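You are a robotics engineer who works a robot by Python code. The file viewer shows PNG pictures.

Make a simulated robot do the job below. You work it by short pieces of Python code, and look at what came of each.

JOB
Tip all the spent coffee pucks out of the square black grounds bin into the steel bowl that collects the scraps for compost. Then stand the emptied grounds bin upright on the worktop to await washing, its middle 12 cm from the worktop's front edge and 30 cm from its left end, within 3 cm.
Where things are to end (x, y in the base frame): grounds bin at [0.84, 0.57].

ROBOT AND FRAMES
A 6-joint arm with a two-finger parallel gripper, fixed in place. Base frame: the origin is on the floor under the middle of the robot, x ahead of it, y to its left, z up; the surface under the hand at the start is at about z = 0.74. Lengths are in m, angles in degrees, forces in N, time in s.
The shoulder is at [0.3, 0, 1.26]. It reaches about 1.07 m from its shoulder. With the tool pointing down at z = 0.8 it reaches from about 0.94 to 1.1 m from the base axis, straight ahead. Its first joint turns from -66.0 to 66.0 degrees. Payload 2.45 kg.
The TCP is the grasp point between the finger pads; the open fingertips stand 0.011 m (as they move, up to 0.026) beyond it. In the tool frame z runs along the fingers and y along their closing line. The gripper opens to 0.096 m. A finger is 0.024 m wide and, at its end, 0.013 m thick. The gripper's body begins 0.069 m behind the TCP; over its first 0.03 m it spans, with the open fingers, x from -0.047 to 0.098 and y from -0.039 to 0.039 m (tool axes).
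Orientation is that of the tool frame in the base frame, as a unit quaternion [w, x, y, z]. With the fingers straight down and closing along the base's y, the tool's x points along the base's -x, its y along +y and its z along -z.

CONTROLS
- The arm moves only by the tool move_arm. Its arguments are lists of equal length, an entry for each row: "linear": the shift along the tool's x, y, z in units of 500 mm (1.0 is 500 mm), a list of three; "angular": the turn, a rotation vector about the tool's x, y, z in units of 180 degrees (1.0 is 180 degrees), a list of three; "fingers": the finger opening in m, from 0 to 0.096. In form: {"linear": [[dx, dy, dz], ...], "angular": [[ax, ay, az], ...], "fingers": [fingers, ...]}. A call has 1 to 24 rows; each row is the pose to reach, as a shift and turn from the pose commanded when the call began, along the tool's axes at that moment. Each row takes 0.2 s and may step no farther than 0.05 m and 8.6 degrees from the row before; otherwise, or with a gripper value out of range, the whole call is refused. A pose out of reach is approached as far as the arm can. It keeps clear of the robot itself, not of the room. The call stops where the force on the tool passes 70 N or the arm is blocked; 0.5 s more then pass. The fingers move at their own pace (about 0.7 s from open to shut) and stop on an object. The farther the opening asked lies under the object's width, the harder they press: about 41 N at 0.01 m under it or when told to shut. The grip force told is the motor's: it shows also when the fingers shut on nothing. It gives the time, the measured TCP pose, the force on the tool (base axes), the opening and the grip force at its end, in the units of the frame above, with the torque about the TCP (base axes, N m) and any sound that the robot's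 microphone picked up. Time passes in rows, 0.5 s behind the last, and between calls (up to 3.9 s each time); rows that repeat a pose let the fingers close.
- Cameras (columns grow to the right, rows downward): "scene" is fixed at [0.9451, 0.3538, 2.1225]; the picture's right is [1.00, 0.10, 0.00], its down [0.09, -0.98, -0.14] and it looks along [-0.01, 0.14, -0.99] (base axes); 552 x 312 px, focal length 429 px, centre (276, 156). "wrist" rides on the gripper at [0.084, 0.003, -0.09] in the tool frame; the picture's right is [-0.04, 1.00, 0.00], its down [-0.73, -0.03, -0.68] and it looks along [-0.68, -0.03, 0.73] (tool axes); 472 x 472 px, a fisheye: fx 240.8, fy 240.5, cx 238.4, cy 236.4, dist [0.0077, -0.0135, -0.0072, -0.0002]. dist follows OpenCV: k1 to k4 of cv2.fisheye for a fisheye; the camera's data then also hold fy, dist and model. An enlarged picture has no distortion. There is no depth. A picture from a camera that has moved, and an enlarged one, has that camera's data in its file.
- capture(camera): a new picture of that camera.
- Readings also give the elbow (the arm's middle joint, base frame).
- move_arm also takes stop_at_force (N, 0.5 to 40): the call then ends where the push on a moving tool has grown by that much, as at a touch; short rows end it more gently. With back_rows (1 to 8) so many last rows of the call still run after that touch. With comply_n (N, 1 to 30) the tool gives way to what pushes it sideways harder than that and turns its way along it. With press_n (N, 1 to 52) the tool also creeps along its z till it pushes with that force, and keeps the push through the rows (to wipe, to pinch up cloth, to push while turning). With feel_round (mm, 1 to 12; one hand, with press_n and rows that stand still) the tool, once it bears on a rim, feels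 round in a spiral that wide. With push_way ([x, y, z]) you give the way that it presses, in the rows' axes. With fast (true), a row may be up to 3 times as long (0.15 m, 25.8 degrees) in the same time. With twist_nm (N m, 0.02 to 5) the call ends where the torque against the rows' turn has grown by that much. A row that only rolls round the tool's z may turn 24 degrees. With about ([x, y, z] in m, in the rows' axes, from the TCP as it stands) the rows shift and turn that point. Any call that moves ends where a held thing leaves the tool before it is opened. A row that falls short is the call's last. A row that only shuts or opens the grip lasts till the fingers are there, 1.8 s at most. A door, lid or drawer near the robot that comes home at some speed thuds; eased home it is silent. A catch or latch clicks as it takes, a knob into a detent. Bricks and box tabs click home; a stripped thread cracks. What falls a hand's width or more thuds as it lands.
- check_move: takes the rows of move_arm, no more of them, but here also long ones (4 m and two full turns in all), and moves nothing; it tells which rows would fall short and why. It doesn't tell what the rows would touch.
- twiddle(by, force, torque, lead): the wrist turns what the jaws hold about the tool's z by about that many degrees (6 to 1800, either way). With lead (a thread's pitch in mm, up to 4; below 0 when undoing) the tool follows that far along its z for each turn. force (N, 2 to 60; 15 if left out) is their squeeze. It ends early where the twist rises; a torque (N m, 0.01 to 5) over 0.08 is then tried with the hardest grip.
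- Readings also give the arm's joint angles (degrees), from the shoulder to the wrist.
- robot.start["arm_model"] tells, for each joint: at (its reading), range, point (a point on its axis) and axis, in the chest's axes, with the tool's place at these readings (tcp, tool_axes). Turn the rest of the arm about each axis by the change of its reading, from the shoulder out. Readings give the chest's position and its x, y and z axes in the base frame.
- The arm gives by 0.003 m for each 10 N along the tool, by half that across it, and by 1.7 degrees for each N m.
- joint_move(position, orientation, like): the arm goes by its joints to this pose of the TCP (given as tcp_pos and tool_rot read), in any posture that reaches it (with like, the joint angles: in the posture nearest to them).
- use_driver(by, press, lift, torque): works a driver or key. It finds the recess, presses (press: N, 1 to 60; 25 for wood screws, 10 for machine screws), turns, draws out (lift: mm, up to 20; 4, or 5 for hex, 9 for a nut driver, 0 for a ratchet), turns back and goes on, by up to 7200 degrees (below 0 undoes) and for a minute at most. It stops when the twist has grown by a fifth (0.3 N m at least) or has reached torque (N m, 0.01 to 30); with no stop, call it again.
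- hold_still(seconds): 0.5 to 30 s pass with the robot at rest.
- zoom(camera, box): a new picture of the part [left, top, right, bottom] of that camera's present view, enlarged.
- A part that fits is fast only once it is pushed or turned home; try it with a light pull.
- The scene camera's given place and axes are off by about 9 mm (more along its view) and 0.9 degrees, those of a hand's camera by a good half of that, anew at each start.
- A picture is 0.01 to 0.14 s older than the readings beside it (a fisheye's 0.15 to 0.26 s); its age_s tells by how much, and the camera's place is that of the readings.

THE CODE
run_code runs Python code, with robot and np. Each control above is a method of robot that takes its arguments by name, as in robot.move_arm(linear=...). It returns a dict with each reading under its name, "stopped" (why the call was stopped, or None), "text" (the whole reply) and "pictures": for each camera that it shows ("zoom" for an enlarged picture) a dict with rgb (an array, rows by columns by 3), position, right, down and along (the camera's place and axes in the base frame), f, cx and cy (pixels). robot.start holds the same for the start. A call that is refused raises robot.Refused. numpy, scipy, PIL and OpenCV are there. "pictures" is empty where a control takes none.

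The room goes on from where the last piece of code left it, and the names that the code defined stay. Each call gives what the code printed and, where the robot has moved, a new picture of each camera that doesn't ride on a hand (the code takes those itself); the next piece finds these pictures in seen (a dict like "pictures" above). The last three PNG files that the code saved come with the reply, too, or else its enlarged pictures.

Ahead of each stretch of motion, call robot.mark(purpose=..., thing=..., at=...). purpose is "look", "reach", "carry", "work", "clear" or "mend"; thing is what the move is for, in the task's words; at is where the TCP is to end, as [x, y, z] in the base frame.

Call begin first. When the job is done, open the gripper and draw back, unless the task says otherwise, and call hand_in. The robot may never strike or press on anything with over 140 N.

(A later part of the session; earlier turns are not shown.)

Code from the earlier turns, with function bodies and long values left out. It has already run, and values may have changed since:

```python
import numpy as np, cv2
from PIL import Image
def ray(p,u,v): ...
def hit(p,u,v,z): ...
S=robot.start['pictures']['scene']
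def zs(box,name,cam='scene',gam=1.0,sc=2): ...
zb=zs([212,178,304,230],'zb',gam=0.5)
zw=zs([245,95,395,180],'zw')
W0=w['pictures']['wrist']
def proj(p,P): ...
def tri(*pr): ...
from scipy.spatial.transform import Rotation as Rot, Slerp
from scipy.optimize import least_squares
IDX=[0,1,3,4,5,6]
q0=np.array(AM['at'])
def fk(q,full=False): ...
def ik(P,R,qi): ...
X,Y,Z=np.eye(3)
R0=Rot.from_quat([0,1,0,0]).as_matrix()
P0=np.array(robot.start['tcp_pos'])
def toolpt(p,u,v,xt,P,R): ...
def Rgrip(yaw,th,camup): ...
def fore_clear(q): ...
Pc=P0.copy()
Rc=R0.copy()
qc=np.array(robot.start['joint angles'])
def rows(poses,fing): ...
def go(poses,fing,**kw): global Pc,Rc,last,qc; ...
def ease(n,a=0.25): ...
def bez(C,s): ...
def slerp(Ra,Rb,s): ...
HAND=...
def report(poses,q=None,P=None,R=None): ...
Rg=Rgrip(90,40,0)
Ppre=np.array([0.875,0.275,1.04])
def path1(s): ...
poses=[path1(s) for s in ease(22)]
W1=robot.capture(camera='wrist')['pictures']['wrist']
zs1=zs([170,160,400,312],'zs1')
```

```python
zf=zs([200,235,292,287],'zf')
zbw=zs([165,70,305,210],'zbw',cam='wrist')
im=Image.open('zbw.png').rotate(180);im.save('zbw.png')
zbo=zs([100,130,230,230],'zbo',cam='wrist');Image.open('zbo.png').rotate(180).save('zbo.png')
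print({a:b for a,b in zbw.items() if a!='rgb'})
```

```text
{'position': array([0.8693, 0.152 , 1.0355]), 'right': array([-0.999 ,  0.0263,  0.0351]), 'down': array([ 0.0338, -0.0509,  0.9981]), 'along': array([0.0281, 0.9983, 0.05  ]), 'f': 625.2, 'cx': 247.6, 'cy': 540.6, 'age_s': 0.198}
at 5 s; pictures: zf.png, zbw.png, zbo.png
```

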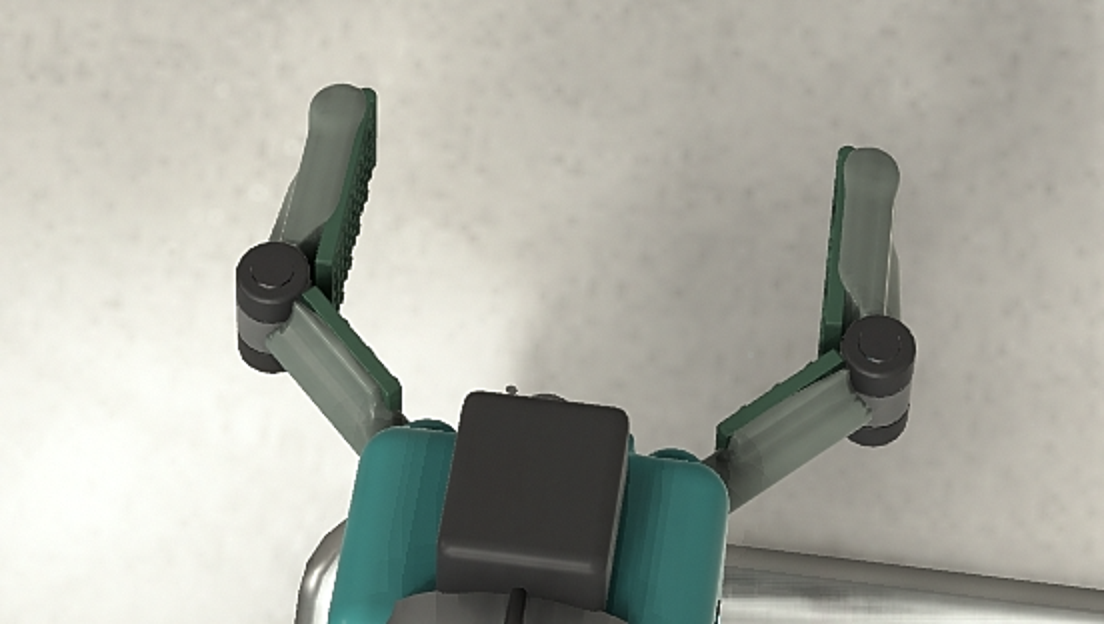

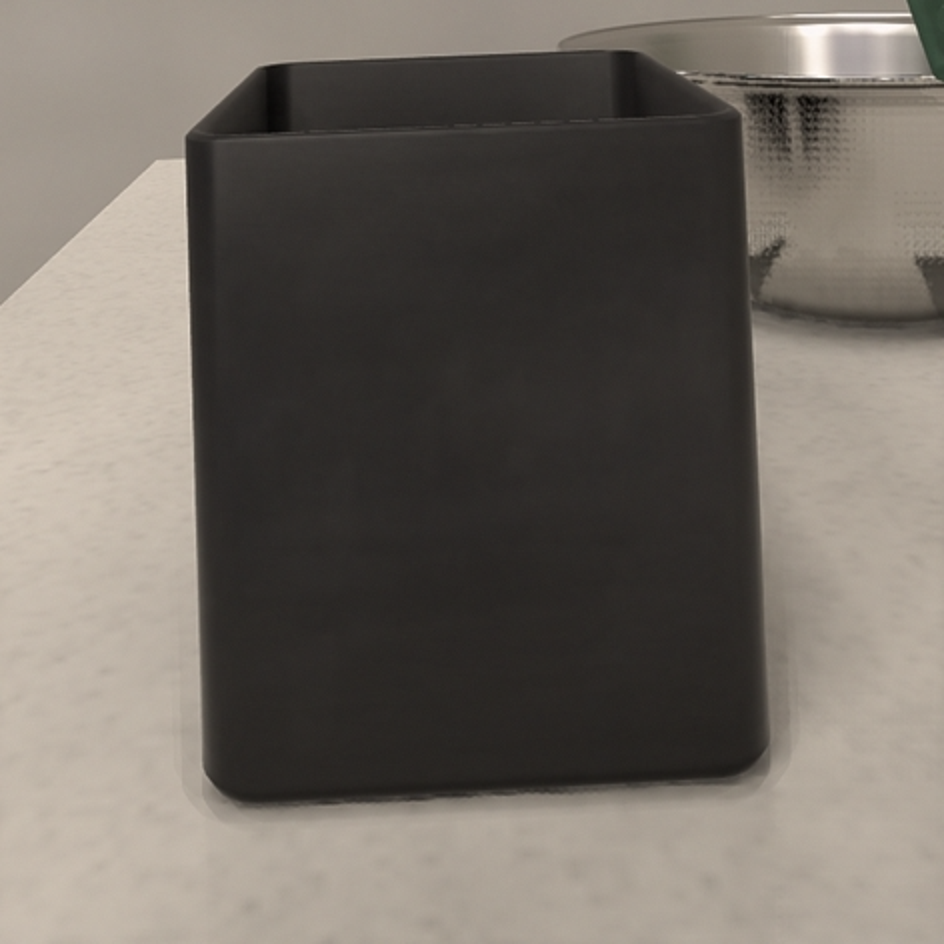

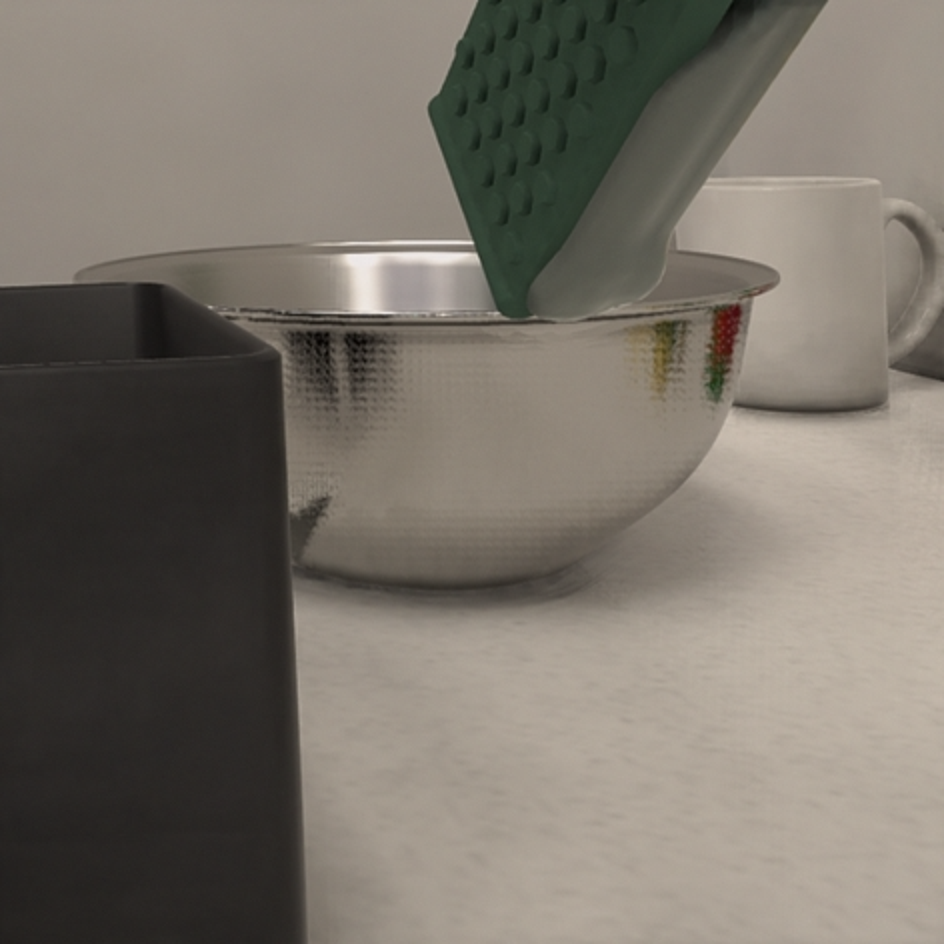

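```python
t=last['tool_rot'];Pm=np.array(last['tcp_pos']);Rm_=Rot.from_quat([t[1],t[2],t[3],t[0]]).as_matrix()
def adj(p,d,Rt=None):
    q=dict(p);dt=np.array(d[:3]);dr=np.array(d[3:])
    if Rt is not None: dt=Rt@dt;dr=Rt@dr
    M=Rot.from_rotvec(dr).as_matrix()
    q['position']=p['position']+dt
    for k in('right','down','along'): q[k]=M@p[k]
    return q
fl=lambda a,b:(472-a/2,472-b/2)   # rotated 2x picture -> original
h2=lambda a,b:(a/2,b/2)
def r_pt(p,uv,P): 
    d=ray(p,*uv);v=P-p['position'];v=v/np.linalg.norm(v);return np.cross(d,v)
def r_ln(p,uv,P,D):
    n=np.cross(P-p['position'],D);n/=np.linalg.norm(n);return [ray(p,*uv)@n]
def r_cyl(p,uv,C,r):
    d=ray(p,*uv);d2=d[:2]/np.linalg.norm(d[:2]);v=C[:2]-p['position'][:2]
    return [(abs(d2[0]*v[1]-d2[1]*v[0])-r)/np.linalg.norm(v)]
def r_circ(p,uv,C,r):
    a=np.linspace(0,2*np.pi,3000);Q=C+r*np.stack([np.cos(a),np.sin(a),0*a],1)-p['position'];Q/=np.linalg.norm(Q,axis=1)[:,None]
    return [np.linalg.norm(np.cross(Q,ray(p,*uv)),axis=1).min()]
def res(x):
    ds,dw=x[:6],x[6:12];bx,by,ba,bw,bl,bt,zt,xf,yl,ox,oy,oz,orr,kx,ky,kz,ty,tz,tx=x[12:]
    A=lambda p:adj(p,ds);B=lambda p:adj(p,dw,Rm_)
    r=[];e1=np.array([np.cos(ba),np.sin(ba),0]);e2=np.cross(Z,e1);C=np.array([bx,by,bt])
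    s=1/0.0005;sw=1/0.003
    T=lambda *v:Pm+Rm_@np.array(v)
    r+=list(r_pt(A(zf),h2(376,91),T(-tx,ty,tz))*s)+list(r_pt(A(zf),h2(839,148),T(-tx,-ty,tz))*s)
    r+=list(r_pt(A(zf),h2(272,269),T(kx,ky,kz))*s)+list(r_pt(A(zf),h2(879,344),T(kx,-ky,kz))*s)
    for uvs,Pn,D in ((((410,73),(750,112)),C+e2*bl/2,e1),(((780,145),(738,535)),C+e1*bw/2,e2),(((360,526),(700,564)),C-e2*bl/2,e1),(((378,105),(329,490)),C-e1*bw/2,e2)):
        for uv in uvs: r+=[r_ln(A(zb),h2(*uv),Pn,D)[0]*s*2]
    for uv in ((242,0),(168,560)): r+=[r_ln(A(zs1),h2(*uv),np.array([xf,0,zt]),Y)[0]*s]
    r+=list(r_pt(A(S),(226,40.5),np.array([xf,yl,zt]))*s*0.3)
    O=np.array([ox,oy,oz])
    for uv in ((271,335),(817,335),(544,66),(544,603)): r+=[r_circ(A(zw),h2(*uv),O,orr)[0]*s]
    # wrist
    for uv,v in (((287,562),(tx,ty,tz)),((648,549),(tx,-ty,tz)),((301,494),(-tx,ty,tz)),((626,485),(-tx,-ty,tz))):
        r+=list(r_pt(B(W1),fl(*uv),T(*v))*sw*0.5)
    rc=0.007
    for uv in ((187,140),(203,765)): r+=[r_cyl(B(zbw),fl(*uv),C-e1*(bw/2-rc)-e2*(bl/2-rc),rc)[0]*sw*2]
    for uv in ((741,120),(769,745)): r+=[r_cyl(B(zbw),fl(*uv),C+e1*(bw/2-rc)-e2*(bl/2-rc),rc)[0]*sw*2]
    for uv in ((290,62),(620,50)): r+=[r_ln(B(zbw),fl(*uv),C+e2*bl/2,e1)[0]*sw*2]
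    for uv in ((240,138),(690,120)): r+=[r_ln(B(zbw),fl(*uv),C-e2*bl/2,e1)[0]*sw*2]
    r+=[r_ln(B(zbw),fl(222,97),C-e1*bw/2,e2)[0]*sw,r_ln(B(zbw),fl(695,80),C+e1*bw/2,e2)[0]*sw]
    for uv in ((250,801),(720,777)): r+=[r_ln(B(zbw),fl(*uv),np.array([bx,by,zt])-e2*bl/2,e1)[0]*sw]
    r+=list(r_pt(B(zbw),fl(157,160),np.array([xf,yl,zt]))*sw)
    r+=[r_ln(B(zbw),fl(0,304),np.array([xf,0,zt]),Y)[0]*sw,r_ln(B(W1),fl(88,828),np.array([xf,0,zt]),Y)[0]*sw*0.5]
    for uv in ((74,277),(780,278),(400,240),(400,322)): r+=[r_circ(B(zbo),fl(*uv),O,orr)[0]*sw]
    r+=list(ds[:3]/np.array([0.007,0.007,0.012]))+list(ds[3:]/0.012)+list(dw[:3]/0.004)+list(dw[3:]/0.007)
    r+=[(ty-0.048)/0.001,(tz-0.011)/0.002,(tx-0.012)/0.002,(kx+0.016)/0.004,(xf-0.72)/0.004,(yl-0.87)/0.004]
    return np.array(r)
x0=np.r_[np.zeros(12),0.875,0.39,0,0.088,0.098,1.0,0.9,0.72,0.87,1.02,0.575,0.99,0.1,-0.016,0.062,-0.03,0.048,0.011,0.012]
sol=least_squares(res,x0,x_scale=0.01,diff_step=None,loss='soft_l1')
xs=sol.x;print(xs[:12].round(4));print(dict(zip('bx,by,ba,bw,bl,bt,zt,xf,yl,ox,oy,oz,orr,kx,ky,kz,ty,tz,tx'.split(','),xs[12:].round(4).tolist())))
print(res(xs).round(1))
print(np.sqrt(np.diag(np.linalg.inv(sol.jac.T@sol.jac)))[12:].round(4))
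```

```text
[-0.0004  0.0022 -0.0012  0.0062  0.0152  0.0145 -0.0053 -0.0021 -0.0044
  0.0006  0.0083 -0.0001]
{'bx': 0.8785, 'by': 0.3933, 'ba': -0.0034, 'bw': 0.0877, 'bl': 0.0973, 'bt': 1.0097, 'zt': 0.9114, 'xf': 0.72, 'yl': 0.8696, 'ox': 1.0187, 'oy': 0.5814, 'oz': 0.9941, 'orr': 0.0994, 'kx': -0.0171, 'ky': 0.0606, 'kz': -0.0377, 'ty': 0.0483, 'tz': 0.0117, 'tx': 0.0119}
[-0.7 -0.4  0.1  0.4 -1.3  0.1 -0.6 -0.2  0.1  0.6 -0.2  0.  -0.2  0.3
 -0.2  1.5  0.6 -0.4  0.5 -0.1 -1.2  0.5  0.1  0.1  0.   0.3  0.3  0.1
  0.1  0.1  0.1  0.6 -0.1  0.3  2.2  0.   0.   0.3  0.4 -0.1  1.5  0.2
  0.2 -0.6 -0.3 -0.4 -0.2  0.5  0.2 -0.5  0.6 -0.3 -0.2  0.7  0.2  0.5
  0.6  0.2  0.3  0.6  0.9  1.  -0.1  0.3 -0.1  0.5  1.3  1.2 -1.3 -0.5
 -1.1  0.1  1.2 -0.   0.3  0.4 -0.1 -0.3  0.  -0.1]
[0.0005 0.0016 0.0037 0.0006 0.0007 0.0014 0.0017 0.0014 0.0035 0.0013
 0.0024 0.0021 0.0008 0.0038 0.0006 0.0034 0.0005 0.002  0.0005]
at 5 s; pictures: none, as the robot has not moved
```

```python
Pg=np.array([0.8797,0.366,0.972])
poses=[(bez([Ppre,[0.8805,0.295,1.025],[0.8797,0.325,1.003],Pg],s),Rg) for s in ease(9,0.35)]
report(poses)
robot.mark(purpose='reach',thing='grounds bin',at=Pg.tolist())
go(poses,0.096)
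W2=robot.capture(camera='wrist')['pictures']['wrist']
Image.fromarray(W2['rgb'][::-1,::-1]).resize((944,944),Image.BICUBIC).save('w.png')
zs2=zs([200,175,315,240],'zs2',gam=0.7)
```

```text
[0.875 0.277 1.039] d 0.002 0.0 q [ -11.   35.  103.   54. -112.  -46.] e 0.0 fc 0.074 low [0.92  0.161 1.008] wr [0.88 0.11 1.18]
[0.877 0.282 1.035] d 0.007 0.0 q [ -11.   35.  102.   54. -112.  -46.] e 0.0 fc 0.073 low [0.922 0.166 1.004] wr [0.88 0.11 1.18]
[0.878 0.291 1.028] d 0.012 0.0 q [ -12.   34.  101.   53. -110.  -47.] e 0.0 fc 0.073 low [0.923 0.176 0.997] wr [0.88 0.12 1.17]
[0.879 0.305 1.018] d 0.017 0.0 q [ -13.   34.  100.   52. -109.  -48.] e 0.0 fc 0.072 low [0.924 0.189 0.987] wr [0.88 0.14 1.16]
[0.88  0.321 1.006] d 0.019 0.0 q [ -15.   34.   99.   51. -107.  -48.] e 0.0 fc 0.071 low [0.925 0.205 0.975] wr [0.88 0.15 1.15]
[0.88  0.338 0.993] d 0.022 0.0 q [ -16.   33.   97.   50. -105.  -49.] e 0.0 fc 0.07 low [0.925 0.222 0.962] wr [0.88 0.17 1.14]
[0.88  0.353 0.982] d 0.019 0.0 q [ -18.   33.   96.   49. -103.  -50.] e 0.0 fc 0.068 low [0.925 0.237 0.951] wr [0.88 0.18 1.12]
[0.88  0.363 0.974] d 0.012 0.0 q [ -18.   33.   95.   48. -102.  -50.] e 0.0 fc 0.067 low [0.925 0.247 0.944] wr [0.88 0.19 1.12]
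[0.88  0.366 0.972] d 0.004 0.0 q [ -19.   32.   95.   48. -101.  -50.] e 0.0 fc 0.067 low [0.925 0.25  0.941] wr [0.88 0.2  1.11]
clock: 7.5
tcp_pos: [0.8788, 0.3676, 0.9735]
tool_rot: [0.298, -0.639, 0.642, 0.301]
ft_force: [0.4, 0.2, -0.5]
torque: [-0.01, -0.01, -0.01]
grip_width: 0.096
gripper_force: 0.1
joint angles: [-18.8, 32.4, 0.0, 95.8, 48.0, -101.8, -49.2]
elbow: [0.56, 0.0864, 0.9066]
joints allow a turn about the tool's z of: [220.0, -120.0]
chest position: [0.3021, 0.0006, 1.2599]
chest axes: [[1.0, -0.0001, -0.0019], [0.0001, 1.0, -0.0005], [0.0019, 0.0005, 1.0]]
at 8 s; pictures: scene, w.png, zs2.png
```

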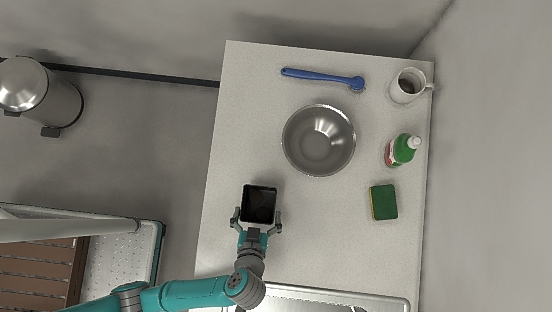

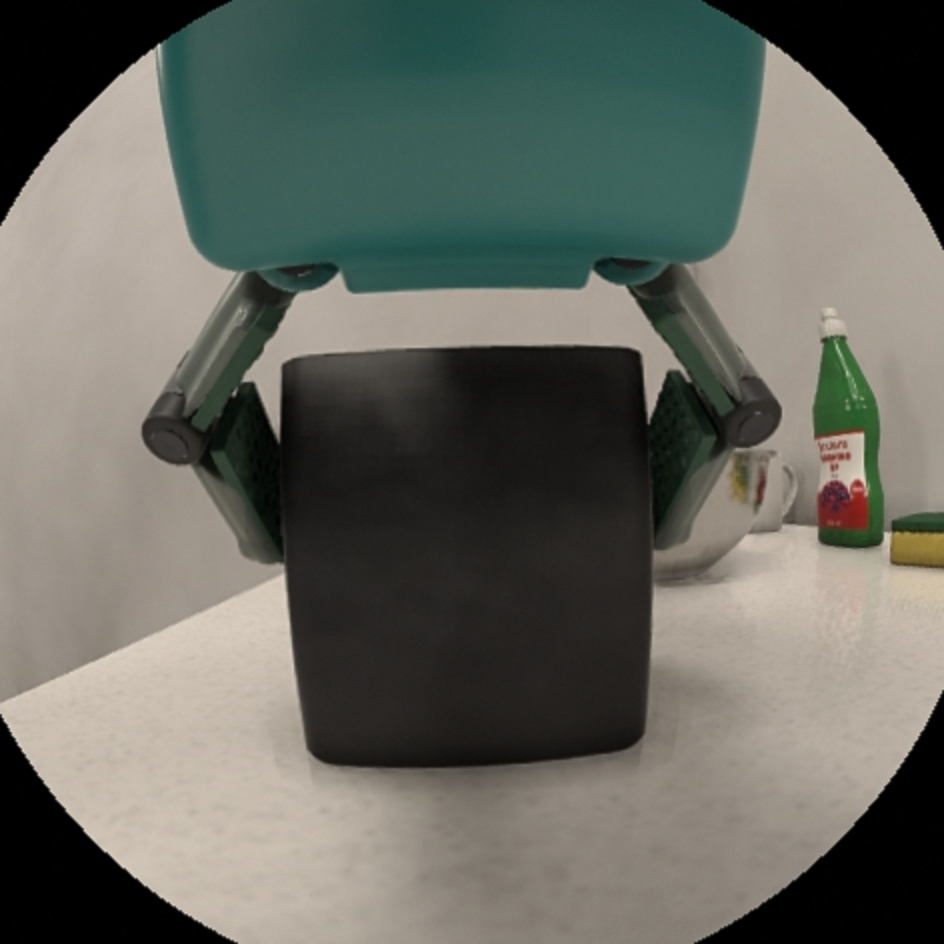

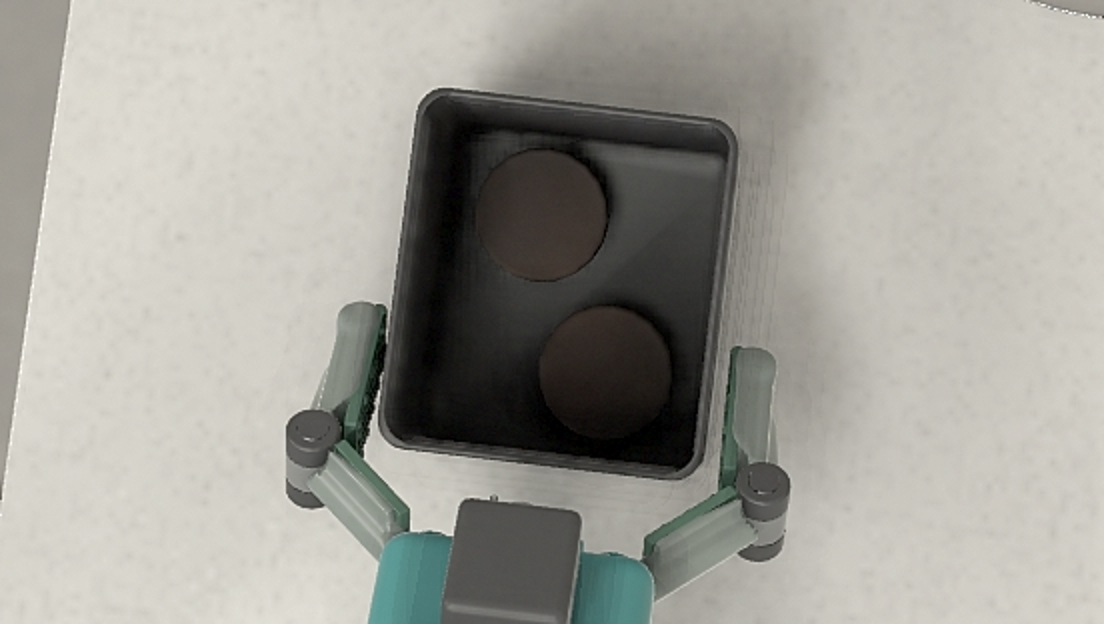

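```python
robot.mark(purpose='reach',thing='grounds bin',at=Pg.tolist())
go([(Pg,Rg)],0.077)
zs2=zs([200,175,315,240],'zs2',gam=0.7)
from scipy.interpolate import PchipInterpolator
t=last['tool_rot'];Pm=np.array(last['tcp_pos']);Rm_=Rot.from_quat([t[1],t[2],t[3],t[0]]).as_matrix()
Bc=np.array([0.8785,0.3933,0.911]);O=np.array([1.0187,0.5814,0.994])
u=np.linspace(-1,1,11)
box=np.array([[a*0.044,b*0.049,(c+1)*0.0495] for a in u for b in u for c in u if max(abs(a),abs(b),abs(c))>0.99])
BIN=(Bc+box-Pm)@Rg
body=np.array([[0.0255+a*0.0725,b*0.042,-0.11+c*0.041] for a in u for b in u for c in u if max(abs(a),abs(b),abs(c))>0.99])
fing=np.array([[x,sg*y,z] for x in(-0.018,0,0.018) for sg in(1,-1) for y,z in((0.06,0.014),(0.064,-0.01),(0.07,-0.035),(0.055,-0.055))])
ALL=np.vstack([BIN,body,fing])
LIP=(Bc+[0.044,0.02,0.099]-Pm)@Rg
def bowl_clear(P,R):
    Q=P+ALL@R.T;r=np.hypot(*(Q[:,:2]-O[:2]).T)
    prof=np.array([[0.0995,0.994],[0.092,0.994],[0.091,0.98],[0.088,0.965],[0.083,0.95],[0.075,0.935],[0.06,0.92],[0.04,0.912]])
    return np.hypot(r[:,None]-prof[:,0],Q[:,2:3]-prof[:,1]).min()
def Rp(yaw,th,ph): return Rgrip(yaw,th,0)@Rot.from_rotvec([0,0,np.radians(ph)]).as_matrix()
def rep2(poses,q=None,P=None,R=None):
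    q=qc if q is None else q;P=Pc if P is None else P;R=Rc if R is None else R
    for P2,R2 in poses:
        q,e=ik(P2,R2,q);g=Rg@R2.T@(-Z)
        print(P2.round(3),'d',round(np.linalg.norm(P2-P),3),round(np.degrees(Rot.from_matrix(R.T@R2).magnitude()),1),'q',q[IDX].round(0),'e',round(e,3),'fc',round(fore_clear(q),3),'bowl',round(bowl_clear(P2,R2),3),'low',(P2+ALL@R2.T)[:,2].min().round(3),'tilt',round(np.degrees(np.arccos(-g[2]))),'lip',(P2+R2@LIP).round(3))
        P,R=P2,R2
    return q
for th,ph,lip in ((14,80,[0.985,0.585,1.04]),(5,110,[0.987,0.585,1.03]),(0,135,[0.988,0.583,1.022]),(0,155,[0.99,0.583,1.022])):
    R=Rp(85,th,ph);rep2([(np.array(lip)-R@LIP,R)])
```

```text
clock: 8.3
tcp_pos: [0.8788, 0.3674, 0.9737]
tool_rot: [0.3, -0.64, 0.641, 0.3]
ft_force: [0.5, 0.0, 0.4]
mean force: [-0.07, -0.14, 0.11]
torque: [0.03, -0.04, -0.03]
grip_width: 0.0879
gripper_force: 40.9
joint angles: [-18.8, 32.3, 0.0, 96.0, 47.8, -101.7, -49.4]
elbow: [0.5601, 0.0904, 0.9081]
joints allow a turn about the tool's z of: [220.0, -120.0]
chest position: [0.3021, 0.0006, 1.2599]
chest axes: [[1.0, 0.0, -0.0019], [0.0, 1.0, -0.0005], [0.0019, 0.0005, 1.0]]
[0.921 0.587 1.075] d 0.247 85.7 q [-32.  45.  74.  58. -67.  30.] e 0.0 fc 0.093 bowl 0.018 low 1.01 tilt 73 lip [0.985 0.585 1.04 ]
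[0.948 0.582 1.091] d 0.256 115.6 q [-30.  46.  69.  69. -61.  52.] e 0.0 fc 0.088 bowl 0.029 low 1.022 tilt 102 lip [0.987 0.585 1.03 ]
[0.977 0.572 1.093] d 0.258 139.6 q [-28.  49.  61.  77. -59.  68.] e 0.0 fc 0.088 bowl 0.037 low 1.009 tilt 123 lip [0.988 0.583 1.022]
[1.004 0.57  1.092] d 0.268 158.3 q [-27.  53.  54.  80. -59.  84.] e 0.0 fc 0.102 bowl 0.038 low 1.005 tilt 134 lip [0.99  0.583 1.022]
at 8 s; pictures: scene, zs2.png
```

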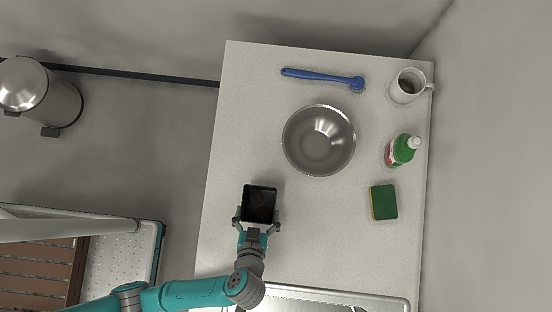

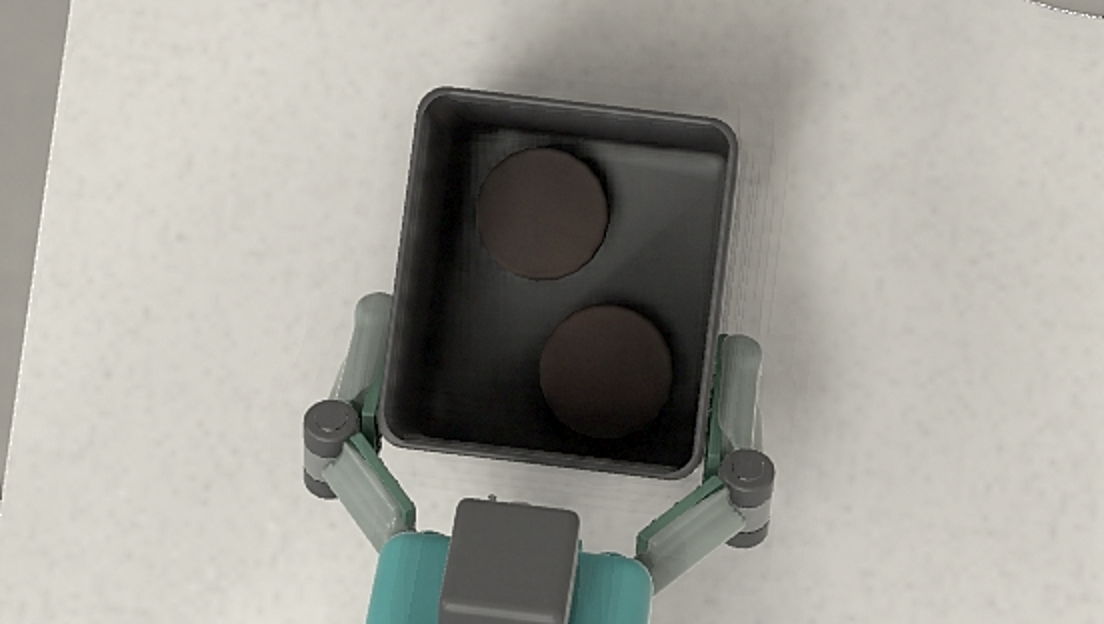

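```python
def lipP(yaw,th,ph,lip): return np.array(lip)-Rp(yaw,th,ph)@LIP
keys=np.array([
 [0,   *Pg,90,40,0],
 [0.22,0.880,0.378,1.022,90,40,0],
 [0.5, 0.884,0.455,1.068,88,38,4],
 [0.78,0.895,0.540,1.082,86,31,24],
 [1.0, *lipP(85,23,52,[0.972,0.588,1.066]),85,23,52],
 [1.25,*lipP(85,14,80,[0.984,0.586,1.043]),85,14,80],
 [1.55,*lipP(85,5,110,[0.987,0.585,1.027]),85,5,110],
 [1.8,*lipP(85,1,135,[0.988,0.583,1.02]),85,1,135],
 [2.0,*lipP(85,0,152,[0.989,0.583,1.02]),85,0,152]])
sp=PchipInterpolator(keys[:,0],keys[:,1:])
def pp(s):
    k=sp(s);return k[:3],Rp(*k[3:])
carry=[pp(s) for s in ease(17,0.2)]
pour=[pp(1+s) for s in ease(21,0.15)]
q=rep2(carry);print();rep2(pour,q,*carry[-1])
print(robot.check_move(**rows(carry+pour[2::3],0.077))['text'])
```

```text
[0.88  0.366 0.975] d 0.003 0.0 q [ -19.   33.   95.   48. -101.  -50.] e 0.0 fc 0.067 bowl 0.07 low 0.912 tilt 0 lip [0.923 0.412 1.011]
[0.88  0.367 0.983] d 0.008 0.0 q [ -19.   33.   95.   48. -102.  -49.] e 0.0 fc 0.069 bowl 0.07 low 0.92 tilt 0 lip [0.923 0.413 1.019]
[0.88  0.369 0.996] d 0.013 0.0 q [ -19.   34.   96.   48. -103.  -48.] e 0.0 fc 0.072 bowl 0.068 low 0.933 tilt 0 lip [0.923 0.415 1.032]
[0.88  0.374 1.012] d 0.017 0.0 q [ -19.   36.   96.   48. -104.  -47.] e 0.0 fc 0.076 bowl 0.064 low 0.949 tilt 0 lip [0.924 0.42  1.048]
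[0.88  0.381 1.026] d 0.016 0.1 q [ -20.   37.   96.   48. -104.  -45.] e 0.0 fc 0.078 bowl 0.058 low 0.964 tilt 0 lip [0.924 0.427 1.063]
[0.881 0.397 1.041] d 0.021 0.9 q [ -21.   39.   95.   47. -104.  -43.] e 0.0 fc 0.082 bowl 0.045 low 0.978 tilt 1 lip [0.925 0.442 1.077]
[0.882 0.419 1.054] d 0.026 1.7 q [ -23.   40.   94.   46. -102.  -40.] e 0.0 fc 0.086 bowl 0.028 low 0.99 tilt 2 lip [0.928 0.463 1.09 ]
[0.883 0.444 1.065] d 0.027 2.1 q [ -25.   42.   93.   45. -100.  -37.] e 0.0 fc 0.09 bowl 0.013 low 0.999 tilt 3 lip [0.931 0.486 1.1  ]
[0.885 0.466 1.071] d 0.023 2.6 q [-27.  43.  91.  45. -98. -35.] e 0.0 fc 0.094 bowl 0.014 low 1.004 tilt 5 lip [0.935 0.506 1.106]
[0.888 0.49  1.076] d 0.024 4.8 q [-28.  44.  89.  44. -95. -30.] e 0.0 fc 0.097 bowl 0.017 low 1.007 tilt 8 lip [0.942 0.526 1.109]
[0.891 0.513 1.08 ] d 0.024 6.5 q [-30.  45.  86.  44. -92. -24.] e 0.0 fc 0.1 bowl 0.018 low 1.007 tilt 14 lip [0.951 0.544 1.11 ]
[0.894 0.534 1.082] d 0.021 7.3 q [-31.  46.  84.  45. -88. -17.] e 0.0 fc 0.103 bowl 0.017 low 1.006 tilt 20 lip [0.958 0.56  1.107]
[0.896 0.553 1.08 ] d 0.018 8.2 q [-32.  46.  82.  45. -84. -10.] e 0.0 fc 0.104 bowl 0.013 low 1.003 tilt 26 lip [0.964 0.572 1.099]
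[0.897 0.57  1.075] d 0.018 10.1 q [-33.  45.  80.  46. -80.  -2.] e 0.0 fc 0.104 bowl 0.009 low 0.996 tilt 35 lip [0.968 0.582 1.085]
[0.898 0.579 1.071] d 0.01 7.8 q [-33.  45.  79.  47. -77.   5.] e 0.0 fc 0.103 bowl 0.011 low 0.993 tilt 42 lip [0.971 0.587 1.073]
[0.899 0.583 1.07 ] d 0.003 4.4 q [-33.  45.  79.  48. -75.   8.] e 0.0 fc 0.102 bowl 0.013 low 0.993 tilt 46 lip [0.972 0.588 1.068]
[0.899 0.583 1.07 ] d 0.001 1.4 q [-33.  45.  79.  49. -75.   9.] e 0.0 fc 0.102 bowl 0.014 low 0.994 tilt 47 lip [0.972 0.588 1.066]

[0.9   0.583 1.07 ] d 0.0 1.1 q [-33.  45.  79.  49. -75.  10.] e 0.0 fc 0.101 bowl 0.014 low 0.994 tilt 48 lip [0.972 0.588 1.065]
[0.901 0.584 1.07 ] d 0.002 3.3 q [-33.  45.  78.  50. -74.  13.] e 0.0 fc 0.1 bowl 0.015 low 0.996 tilt 51 lip [0.973 0.587 1.062]
[0.904 0.586 1.071] d 0.004 5.4 q [-33.  44.  78.  51. -72.  17.] e 0.0 fc 0.099 bowl 0.015 low 0.999 tilt 56 lip [0.975 0.587 1.057]
[0.909 0.587 1.073] d 0.006 6.6 q [-33.  45.  77.  53. -70.  22.] e 0.0 fc 0.097 bowl 0.016 low 1.005 tilt 62 lip [0.979 0.586 1.052]
[0.914 0.588 1.076] d 0.006 6.5 q [-32.  45.  75.  55. -69.  26.] e 0.0 fc 0.095 bowl 0.019 low 1.009 tilt 68 lip [0.982 0.586 1.047]
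[0.92  0.588 1.078] d 0.006 6.3 q [-32.  45.  74.  57. -67.  31.] e 0.0 fc 0.094 bowl 0.021 low 1.012 tilt 73 lip [0.984 0.586 1.043]
[0.925 0.588 1.08 ] d 0.005 6.1 q [-32.  45.  73.  60. -66.  35.] e 0.0 fc 0.092 bowl 0.025 low 1.017 tilt 79 lip [0.985 0.586 1.039]
[0.93  0.587 1.082] d 0.005 5.9 q [-31.  45.  72.  62. -64.  39.] e 0.0 fc 0.091 bowl 0.026 low 1.019 tilt 84 lip [0.986 0.586 1.036]
[0.935 0.586 1.084] d 0.006 5.8 q [-31.  45.  71.  64. -63.  42.] e 0.0 fc 0.089 bowl 0.025 low 1.019 tilt 90 lip [0.987 0.585 1.033]
[0.94  0.584 1.086] d 0.006 5.7 q [-30.  46.  70.  66. -62.  46.] e 0.0 fc 0.088 bowl 0.025 low 1.019 tilt 95 lip [0.987 0.585 1.03 ]
[0.945 0.582 1.088] d 0.006 5.7 q [-30.  46.  69.  68. -61.  50.] e 0.0 fc 0.087 bowl 0.026 low 1.02 tilt 100 lip [0.987 0.585 1.028]
[0.951 0.581 1.089] d 0.006 5.7 q [-30.  46.  68.  70. -61.  54.] e 0.0 fc 0.087 bowl 0.027 low 1.016 tilt 105 lip [0.987 0.585 1.025]
[0.958 0.579 1.09 ] d 0.007 5.8 q [-29.  47.  66.  72. -60.  58.] e 0.0 fc 0.087 bowl 0.028 low 1.013 tilt 110 lip [0.987 0.584 1.023]
[0.965 0.577 1.091] d 0.007 5.8 q [-29.  47.  64.  74. -60.  62.] e 0.0 fc 0.087 bowl 0.031 low 1.01 tilt 114 lip [0.988 0.584 1.022]
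[0.972 0.575 1.091] d 0.007 5.6 q [-28.  48.  63.  75. -60.  66.] e 0.0 fc 0.088 bowl 0.033 low 1.008 tilt 119 lip [0.988 0.583 1.021]
[0.978 0.573 1.092] d 0.007 5.3 q [-28.  49.  61.  76. -59.  70.] e 0.0 fc 0.09 bowl 0.036 low 1.006 tilt 123 lip [0.988 0.583 1.02 ]
[0.985 0.572 1.092] d 0.006 5.0 q [-28.  50.  59.  78. -59.  73.] e 0.0 fc 0.092 bowl 0.035 low 1.005 tilt 126 lip [0.988 0.583 1.019]
[0.991 0.571 1.092] d 0.006 4.8 q [-28.  51.  58.  79. -59.  77.] e 0.0 fc 0.094 bowl 0.035 low 1.004 tilt 129 lip [0.988 0.583 1.019]
[0.996 0.571 1.091] d 0.005 3.7 q [-27.  51.  56.  79. -59.  79.] e 0.0 fc 0.096 bowl 0.036 low 1.004 tilt 131 lip [0.989 0.583 1.02 ]
[0.999 0.57  1.091] d 0.003 2.1 q [-27.  52.  55.  80. -59.  81.] e 0.0 fc 0.098 bowl 0.036 low 1.004 tilt 132 lip [0.989 0.583 1.02 ]
[1.    0.57  1.091] d 0.001 0.7 q [-27.  52.  55.  80. -59.  81.] e 0.0 fc 0.098 bowl 0.036 low 1.004 tilt 133 lip [0.989 0.583 1.02 ]
every row is in reach
at 8 s; pictures: scene
```

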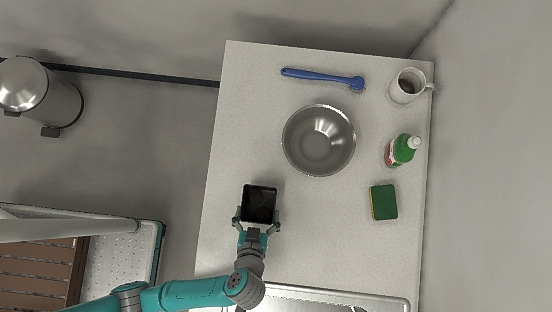

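```python
keys=np.array([
 [0,   *Pg,90,40,0],
 [0.22,0.880,0.376,1.030,90,40,0],
 [0.5, 0.882,0.450,1.082,88,38,4],
 [0.78,0.892,0.538,1.094,86,31,24],
 [1.0, *lipP(85,23,52,[0.972,0.588,1.080]),85,23,52],
 [1.25,*lipP(85,14,80,[0.984,0.586,1.046]),85,14,80],
 [1.55,*lipP(85,5,110,[0.987,0.585,1.024]),85,5,110],
 [1.8,*lipP(85,1,135,[0.988,0.583,1.014]),85,1,135],
 [2.0,*lipP(85,0,152,[0.989,0.583,1.013]),85,0,152]])
sp=PchipInterpolator(keys[:,0],keys[:,1:])
carry=[pp(s) for s in ease(20,0.18)]
pour=[pp(1+s) for s in ease(21,0.15)]
mc=min(bowl_clear(*p) for p in carry+pour);print(mc)
st=max(np.degrees(Rot.from_matrix(a[1].T@b[1]).magnitude()) for a,b in zip(carry,carry[1:]));print(st)
assert mc>0.019 and st<8.6
robot.mark(purpose='carry',thing='grounds bin',at=carry[-1][0].tolist())
go(carry,0.077)
zs3=zs([215,90,385,200],'zs3',gam=0.7)
W3=robot.capture(camera='wrist')['pictures']['wrist']
Image.fromarray(W3['rgb'][::-1,::-1]).resize((944,944),Image.BICUBIC).save('w.png')
```

```text
0.02228611430331457
8.408239400422204
clock: 11.1
tcp_pos: [0.8802, 0.4561, 1.0835]
tool_rot: [0.304, -0.596, 0.672, 0.319]
ft_force: [-0.3, 0.2, 0.8]
torque: [-0.01, -0.02, 0.02]
grip_width: 0.0768
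gripper_force: 0.0
joint angles: [-26.1, 43.3, 0.0, 93.1, 45.2, -100.7, -33.4]
elbow: [0.6009, 0.148, 0.9628]
joints allow a turn about the tool's z of: [200.0, -130.0]
chest position: [0.3024, 0.0018, 1.2583]
chest axes: [[1.0, 0.0003, -0.002], [-0.0003, 1.0, -0.0007], [0.002, 0.0007, 1.0]]
stopped in row 12: the held thing left the tool; the commanded pose is now the measured one
at 11 s; pictures: scene, zs3.png, w.png
```

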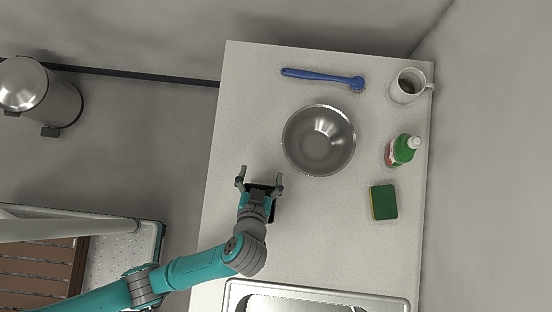

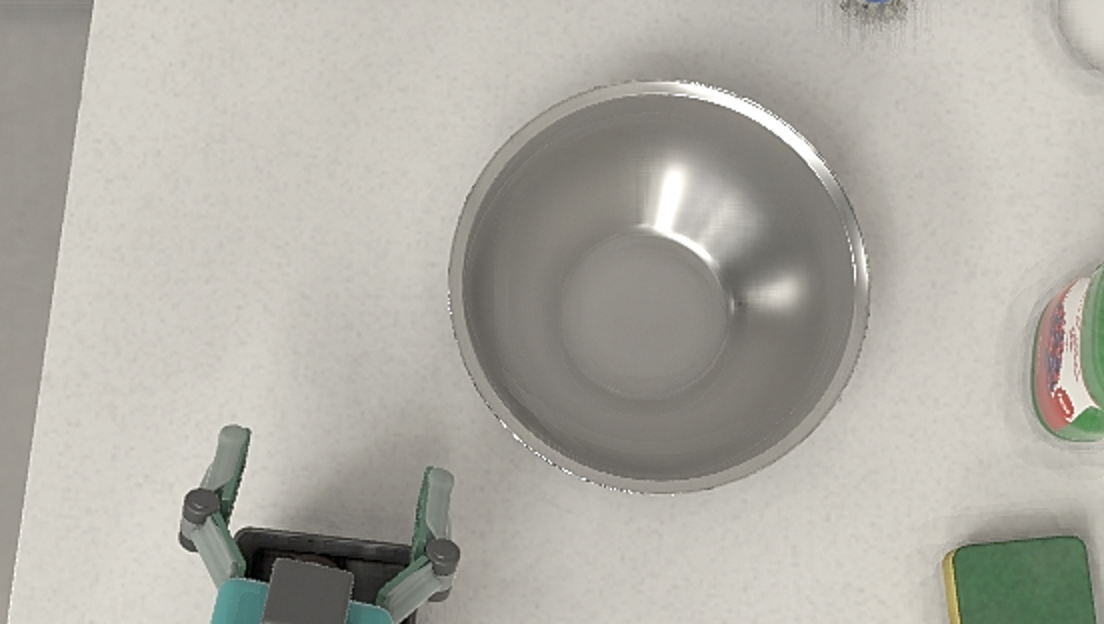

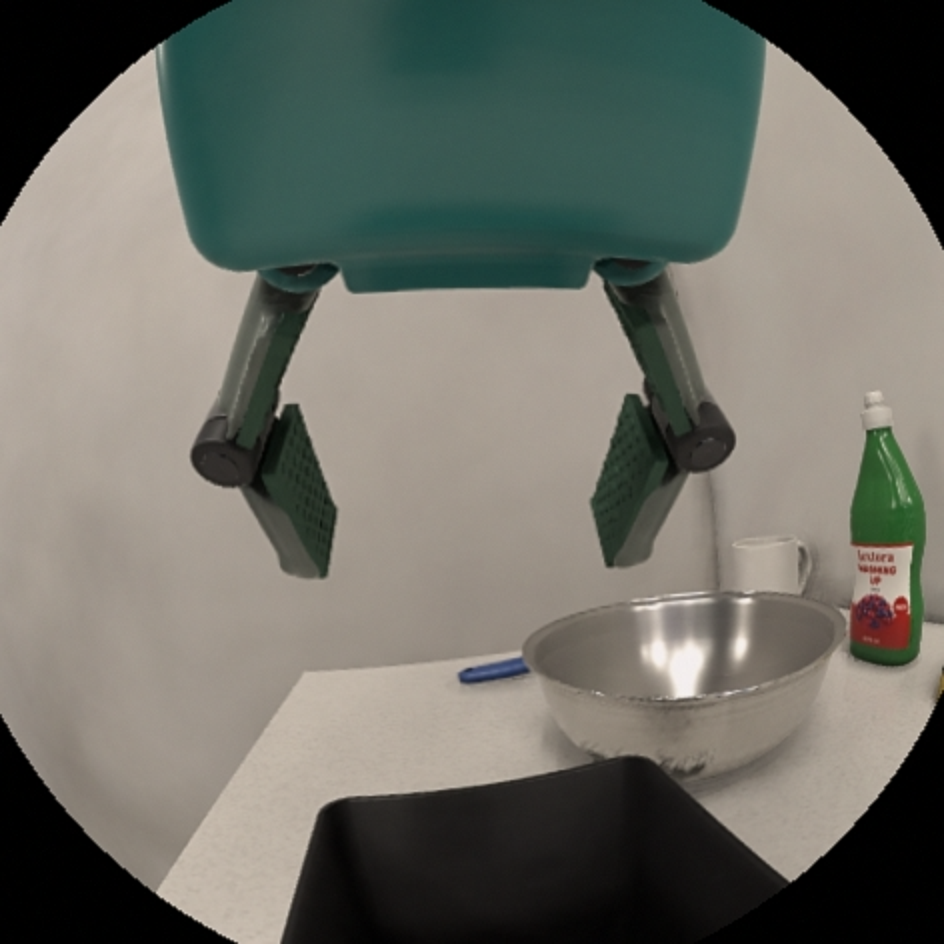

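```python
t=last['tool_rot'];Pm=np.array(last['tcp_pos']);Rm_=Rot.from_quat([t[1],t[2],t[3],t[0]]).as_matrix()
zs4=zs([212,168,304,232],'zs4',gam=0.6)
A4=adj(zs4,xs[:6]);B3=adj(W3,xs[6:12],Rm_)
def rim(c,a=0,z=1.0097,w=0.0877,l=0.0973,rc=0.007):
    pts=[]
    for k,(sx,sy) in enumerate(((1,1),(-1,1),(-1,-1),(1,-1))):
        for an in np.linspace(0,np.pi/2,6)+k*np.pi/2: pts.append([sx*(w/2-rc)+rc*np.cos(an),sy*(l/2-rc)+rc*np.sin(an)])
    pts=np.array(pts+pts[:1]);pts=np.vstack([np.linspace(p,q,6) for p,q in zip(pts[:-1],pts[1:])])
    M=np.array([[np.cos(a),-np.sin(a)],[np.sin(a),np.cos(a)]])
    return np.c_[pts@M.T+c[:2],np.full(len(pts),z)]
def over(p,Qs,name,flip=False,gam=0.6):
    im=(255*(p['rgb']/255.)**gam).astype(np.uint8);im=cv2.resize(im,None,fx=2,fy=2,interpolation=cv2.INTER_CUBIC)
    for Q in Qs:
        for u,v in proj(p,Q)*2: cv2.circle(im,(int(u),int(v)),1,(255,0,0),-1)
    Image.fromarray(im[::-1,::-1] if flip else im).save(name)
over(A4,[rim(Bc)],'zs4.png');over(B3,[rim(Bc)],'w.png',True)
zs5=zs([180,30,450,312],'zs5')
```

```text
at 11 s; pictures: zs4.png, w.png, zs5.png
```

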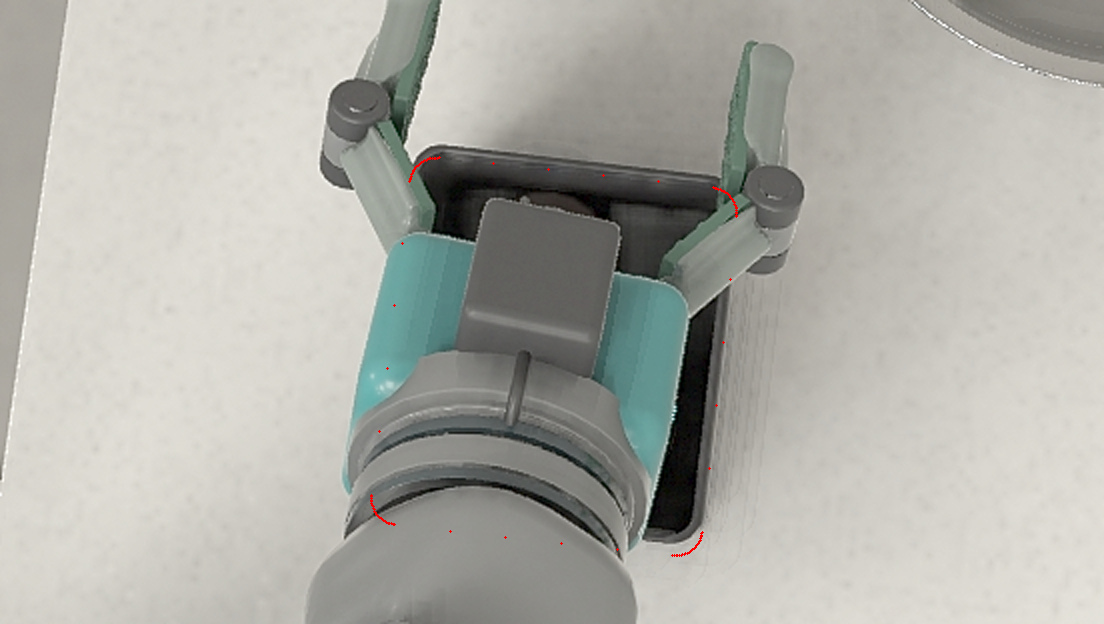

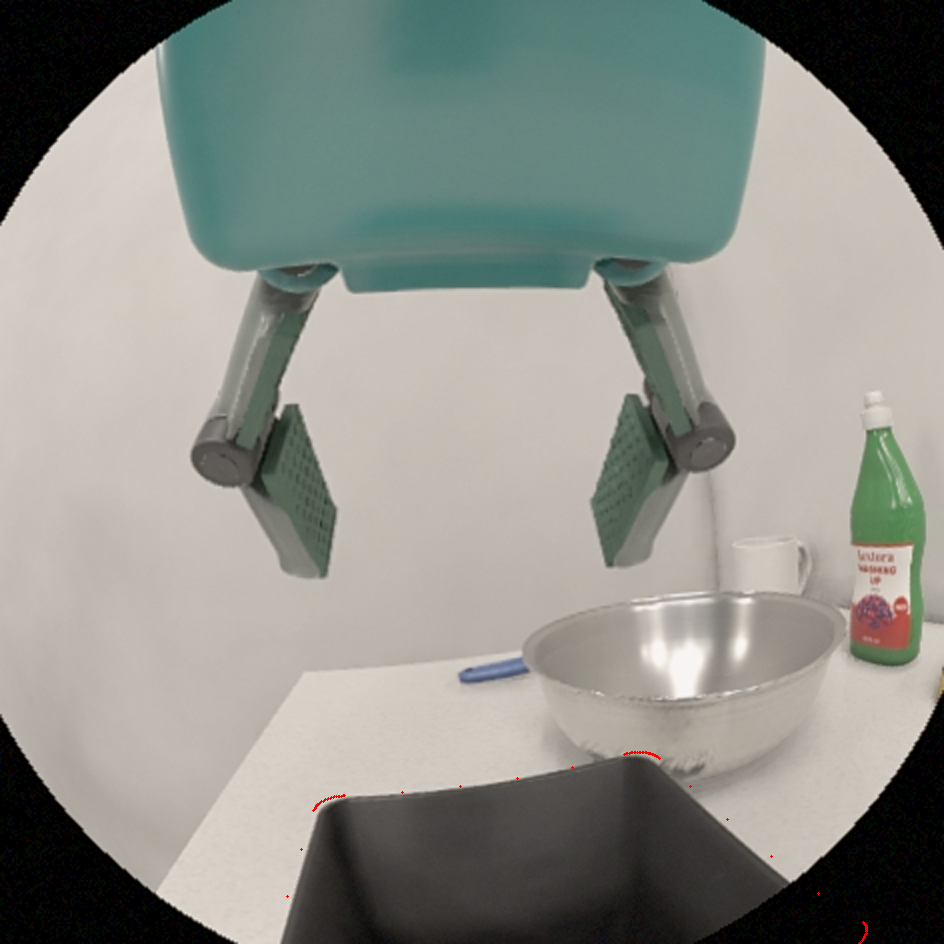

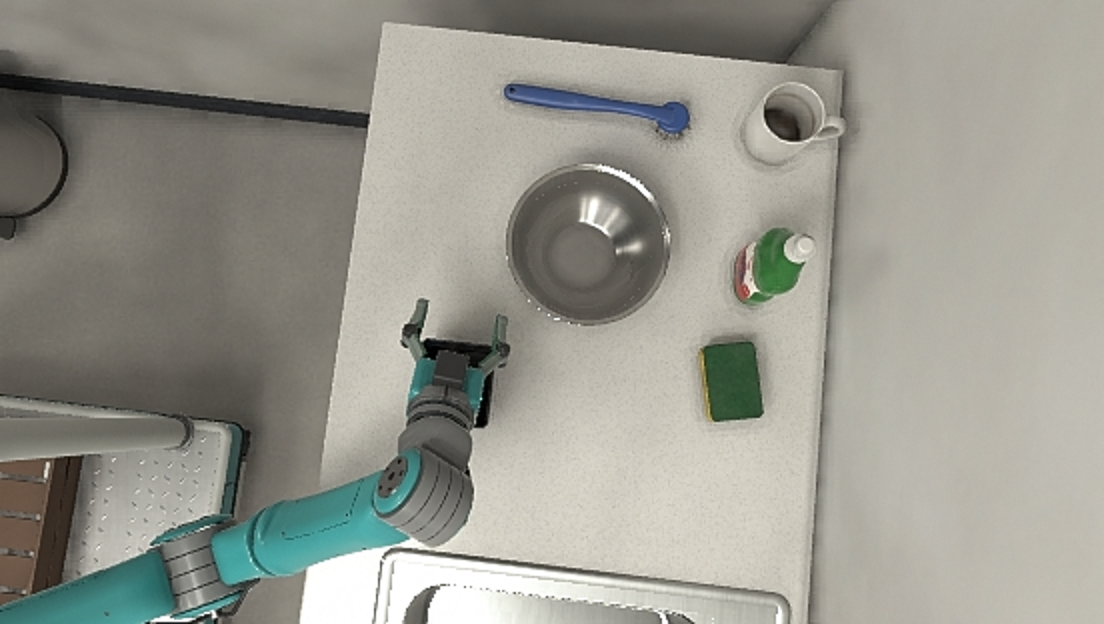

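```python
im=(255*(zs2['rgb']/255.)**0.6).astype(np.uint8)
Image.fromarray(np.hstack([im[135:285,140:230],im[135:285,310:400]])).resize((1260,1050),Image.BICUBIC).save('cl.png')
Pg_m=np.array([0.8788,0.3674,0.9737]);Rg_m=Rot.from_quat([-0.64,0.641,0.3,0.3]).as_matrix()
A2=adj(zs2,xs[:6])
for n,uv in dict(Llink0=(355,432),Llink1=(415,505),Rlink0=(715,478),Rlink1=(640,543),Ltip=(394,296),Rtip=(720,336),Lpadbase=(376,415),Rpadbase=(706,455)).items():
    print(n,toolpt(A2,uv[0]/2,uv[1]/2,-0.011,Pg_m,Rg_m).round(4))
for sx in(-1,1): print('corner',(Rg_m.T@(Bc+[sx*0.0439,-0.0487,0.0987]-Pg_m)).round(4))
zw3=zs([80,130,400,330],'zw3',cam='wrist');Image.open('zw3.png').rotate(180).save('zw3.png')
zw4=zs([90,0,330,120],'zw4',cam='wrist',gam=0.5);Image.open('zw4.png').rotate(180).save('zw4.png')
```

```text
Llink0 [-0.011   0.0507 -0.0348]
Llink1 [-0.011  0.031 -0.057]
Rlink0 [-0.011  -0.0469 -0.0366]
Rlink1 [-0.011  -0.0294 -0.0611]
Ltip [-0.011   0.0479  0.0147]
Rtip [-0.011  -0.0434  0.0135]
Lpadbase [-0.011   0.0461 -0.0281]
Rpadbase [-0.011  -0.0437 -0.0291]
corner [-0.013   0.0442 -0.0406]
corner [-0.0131 -0.0436 -0.0405]
at 11 s; pictures: cl.png, zw3.png, zw4.png
```

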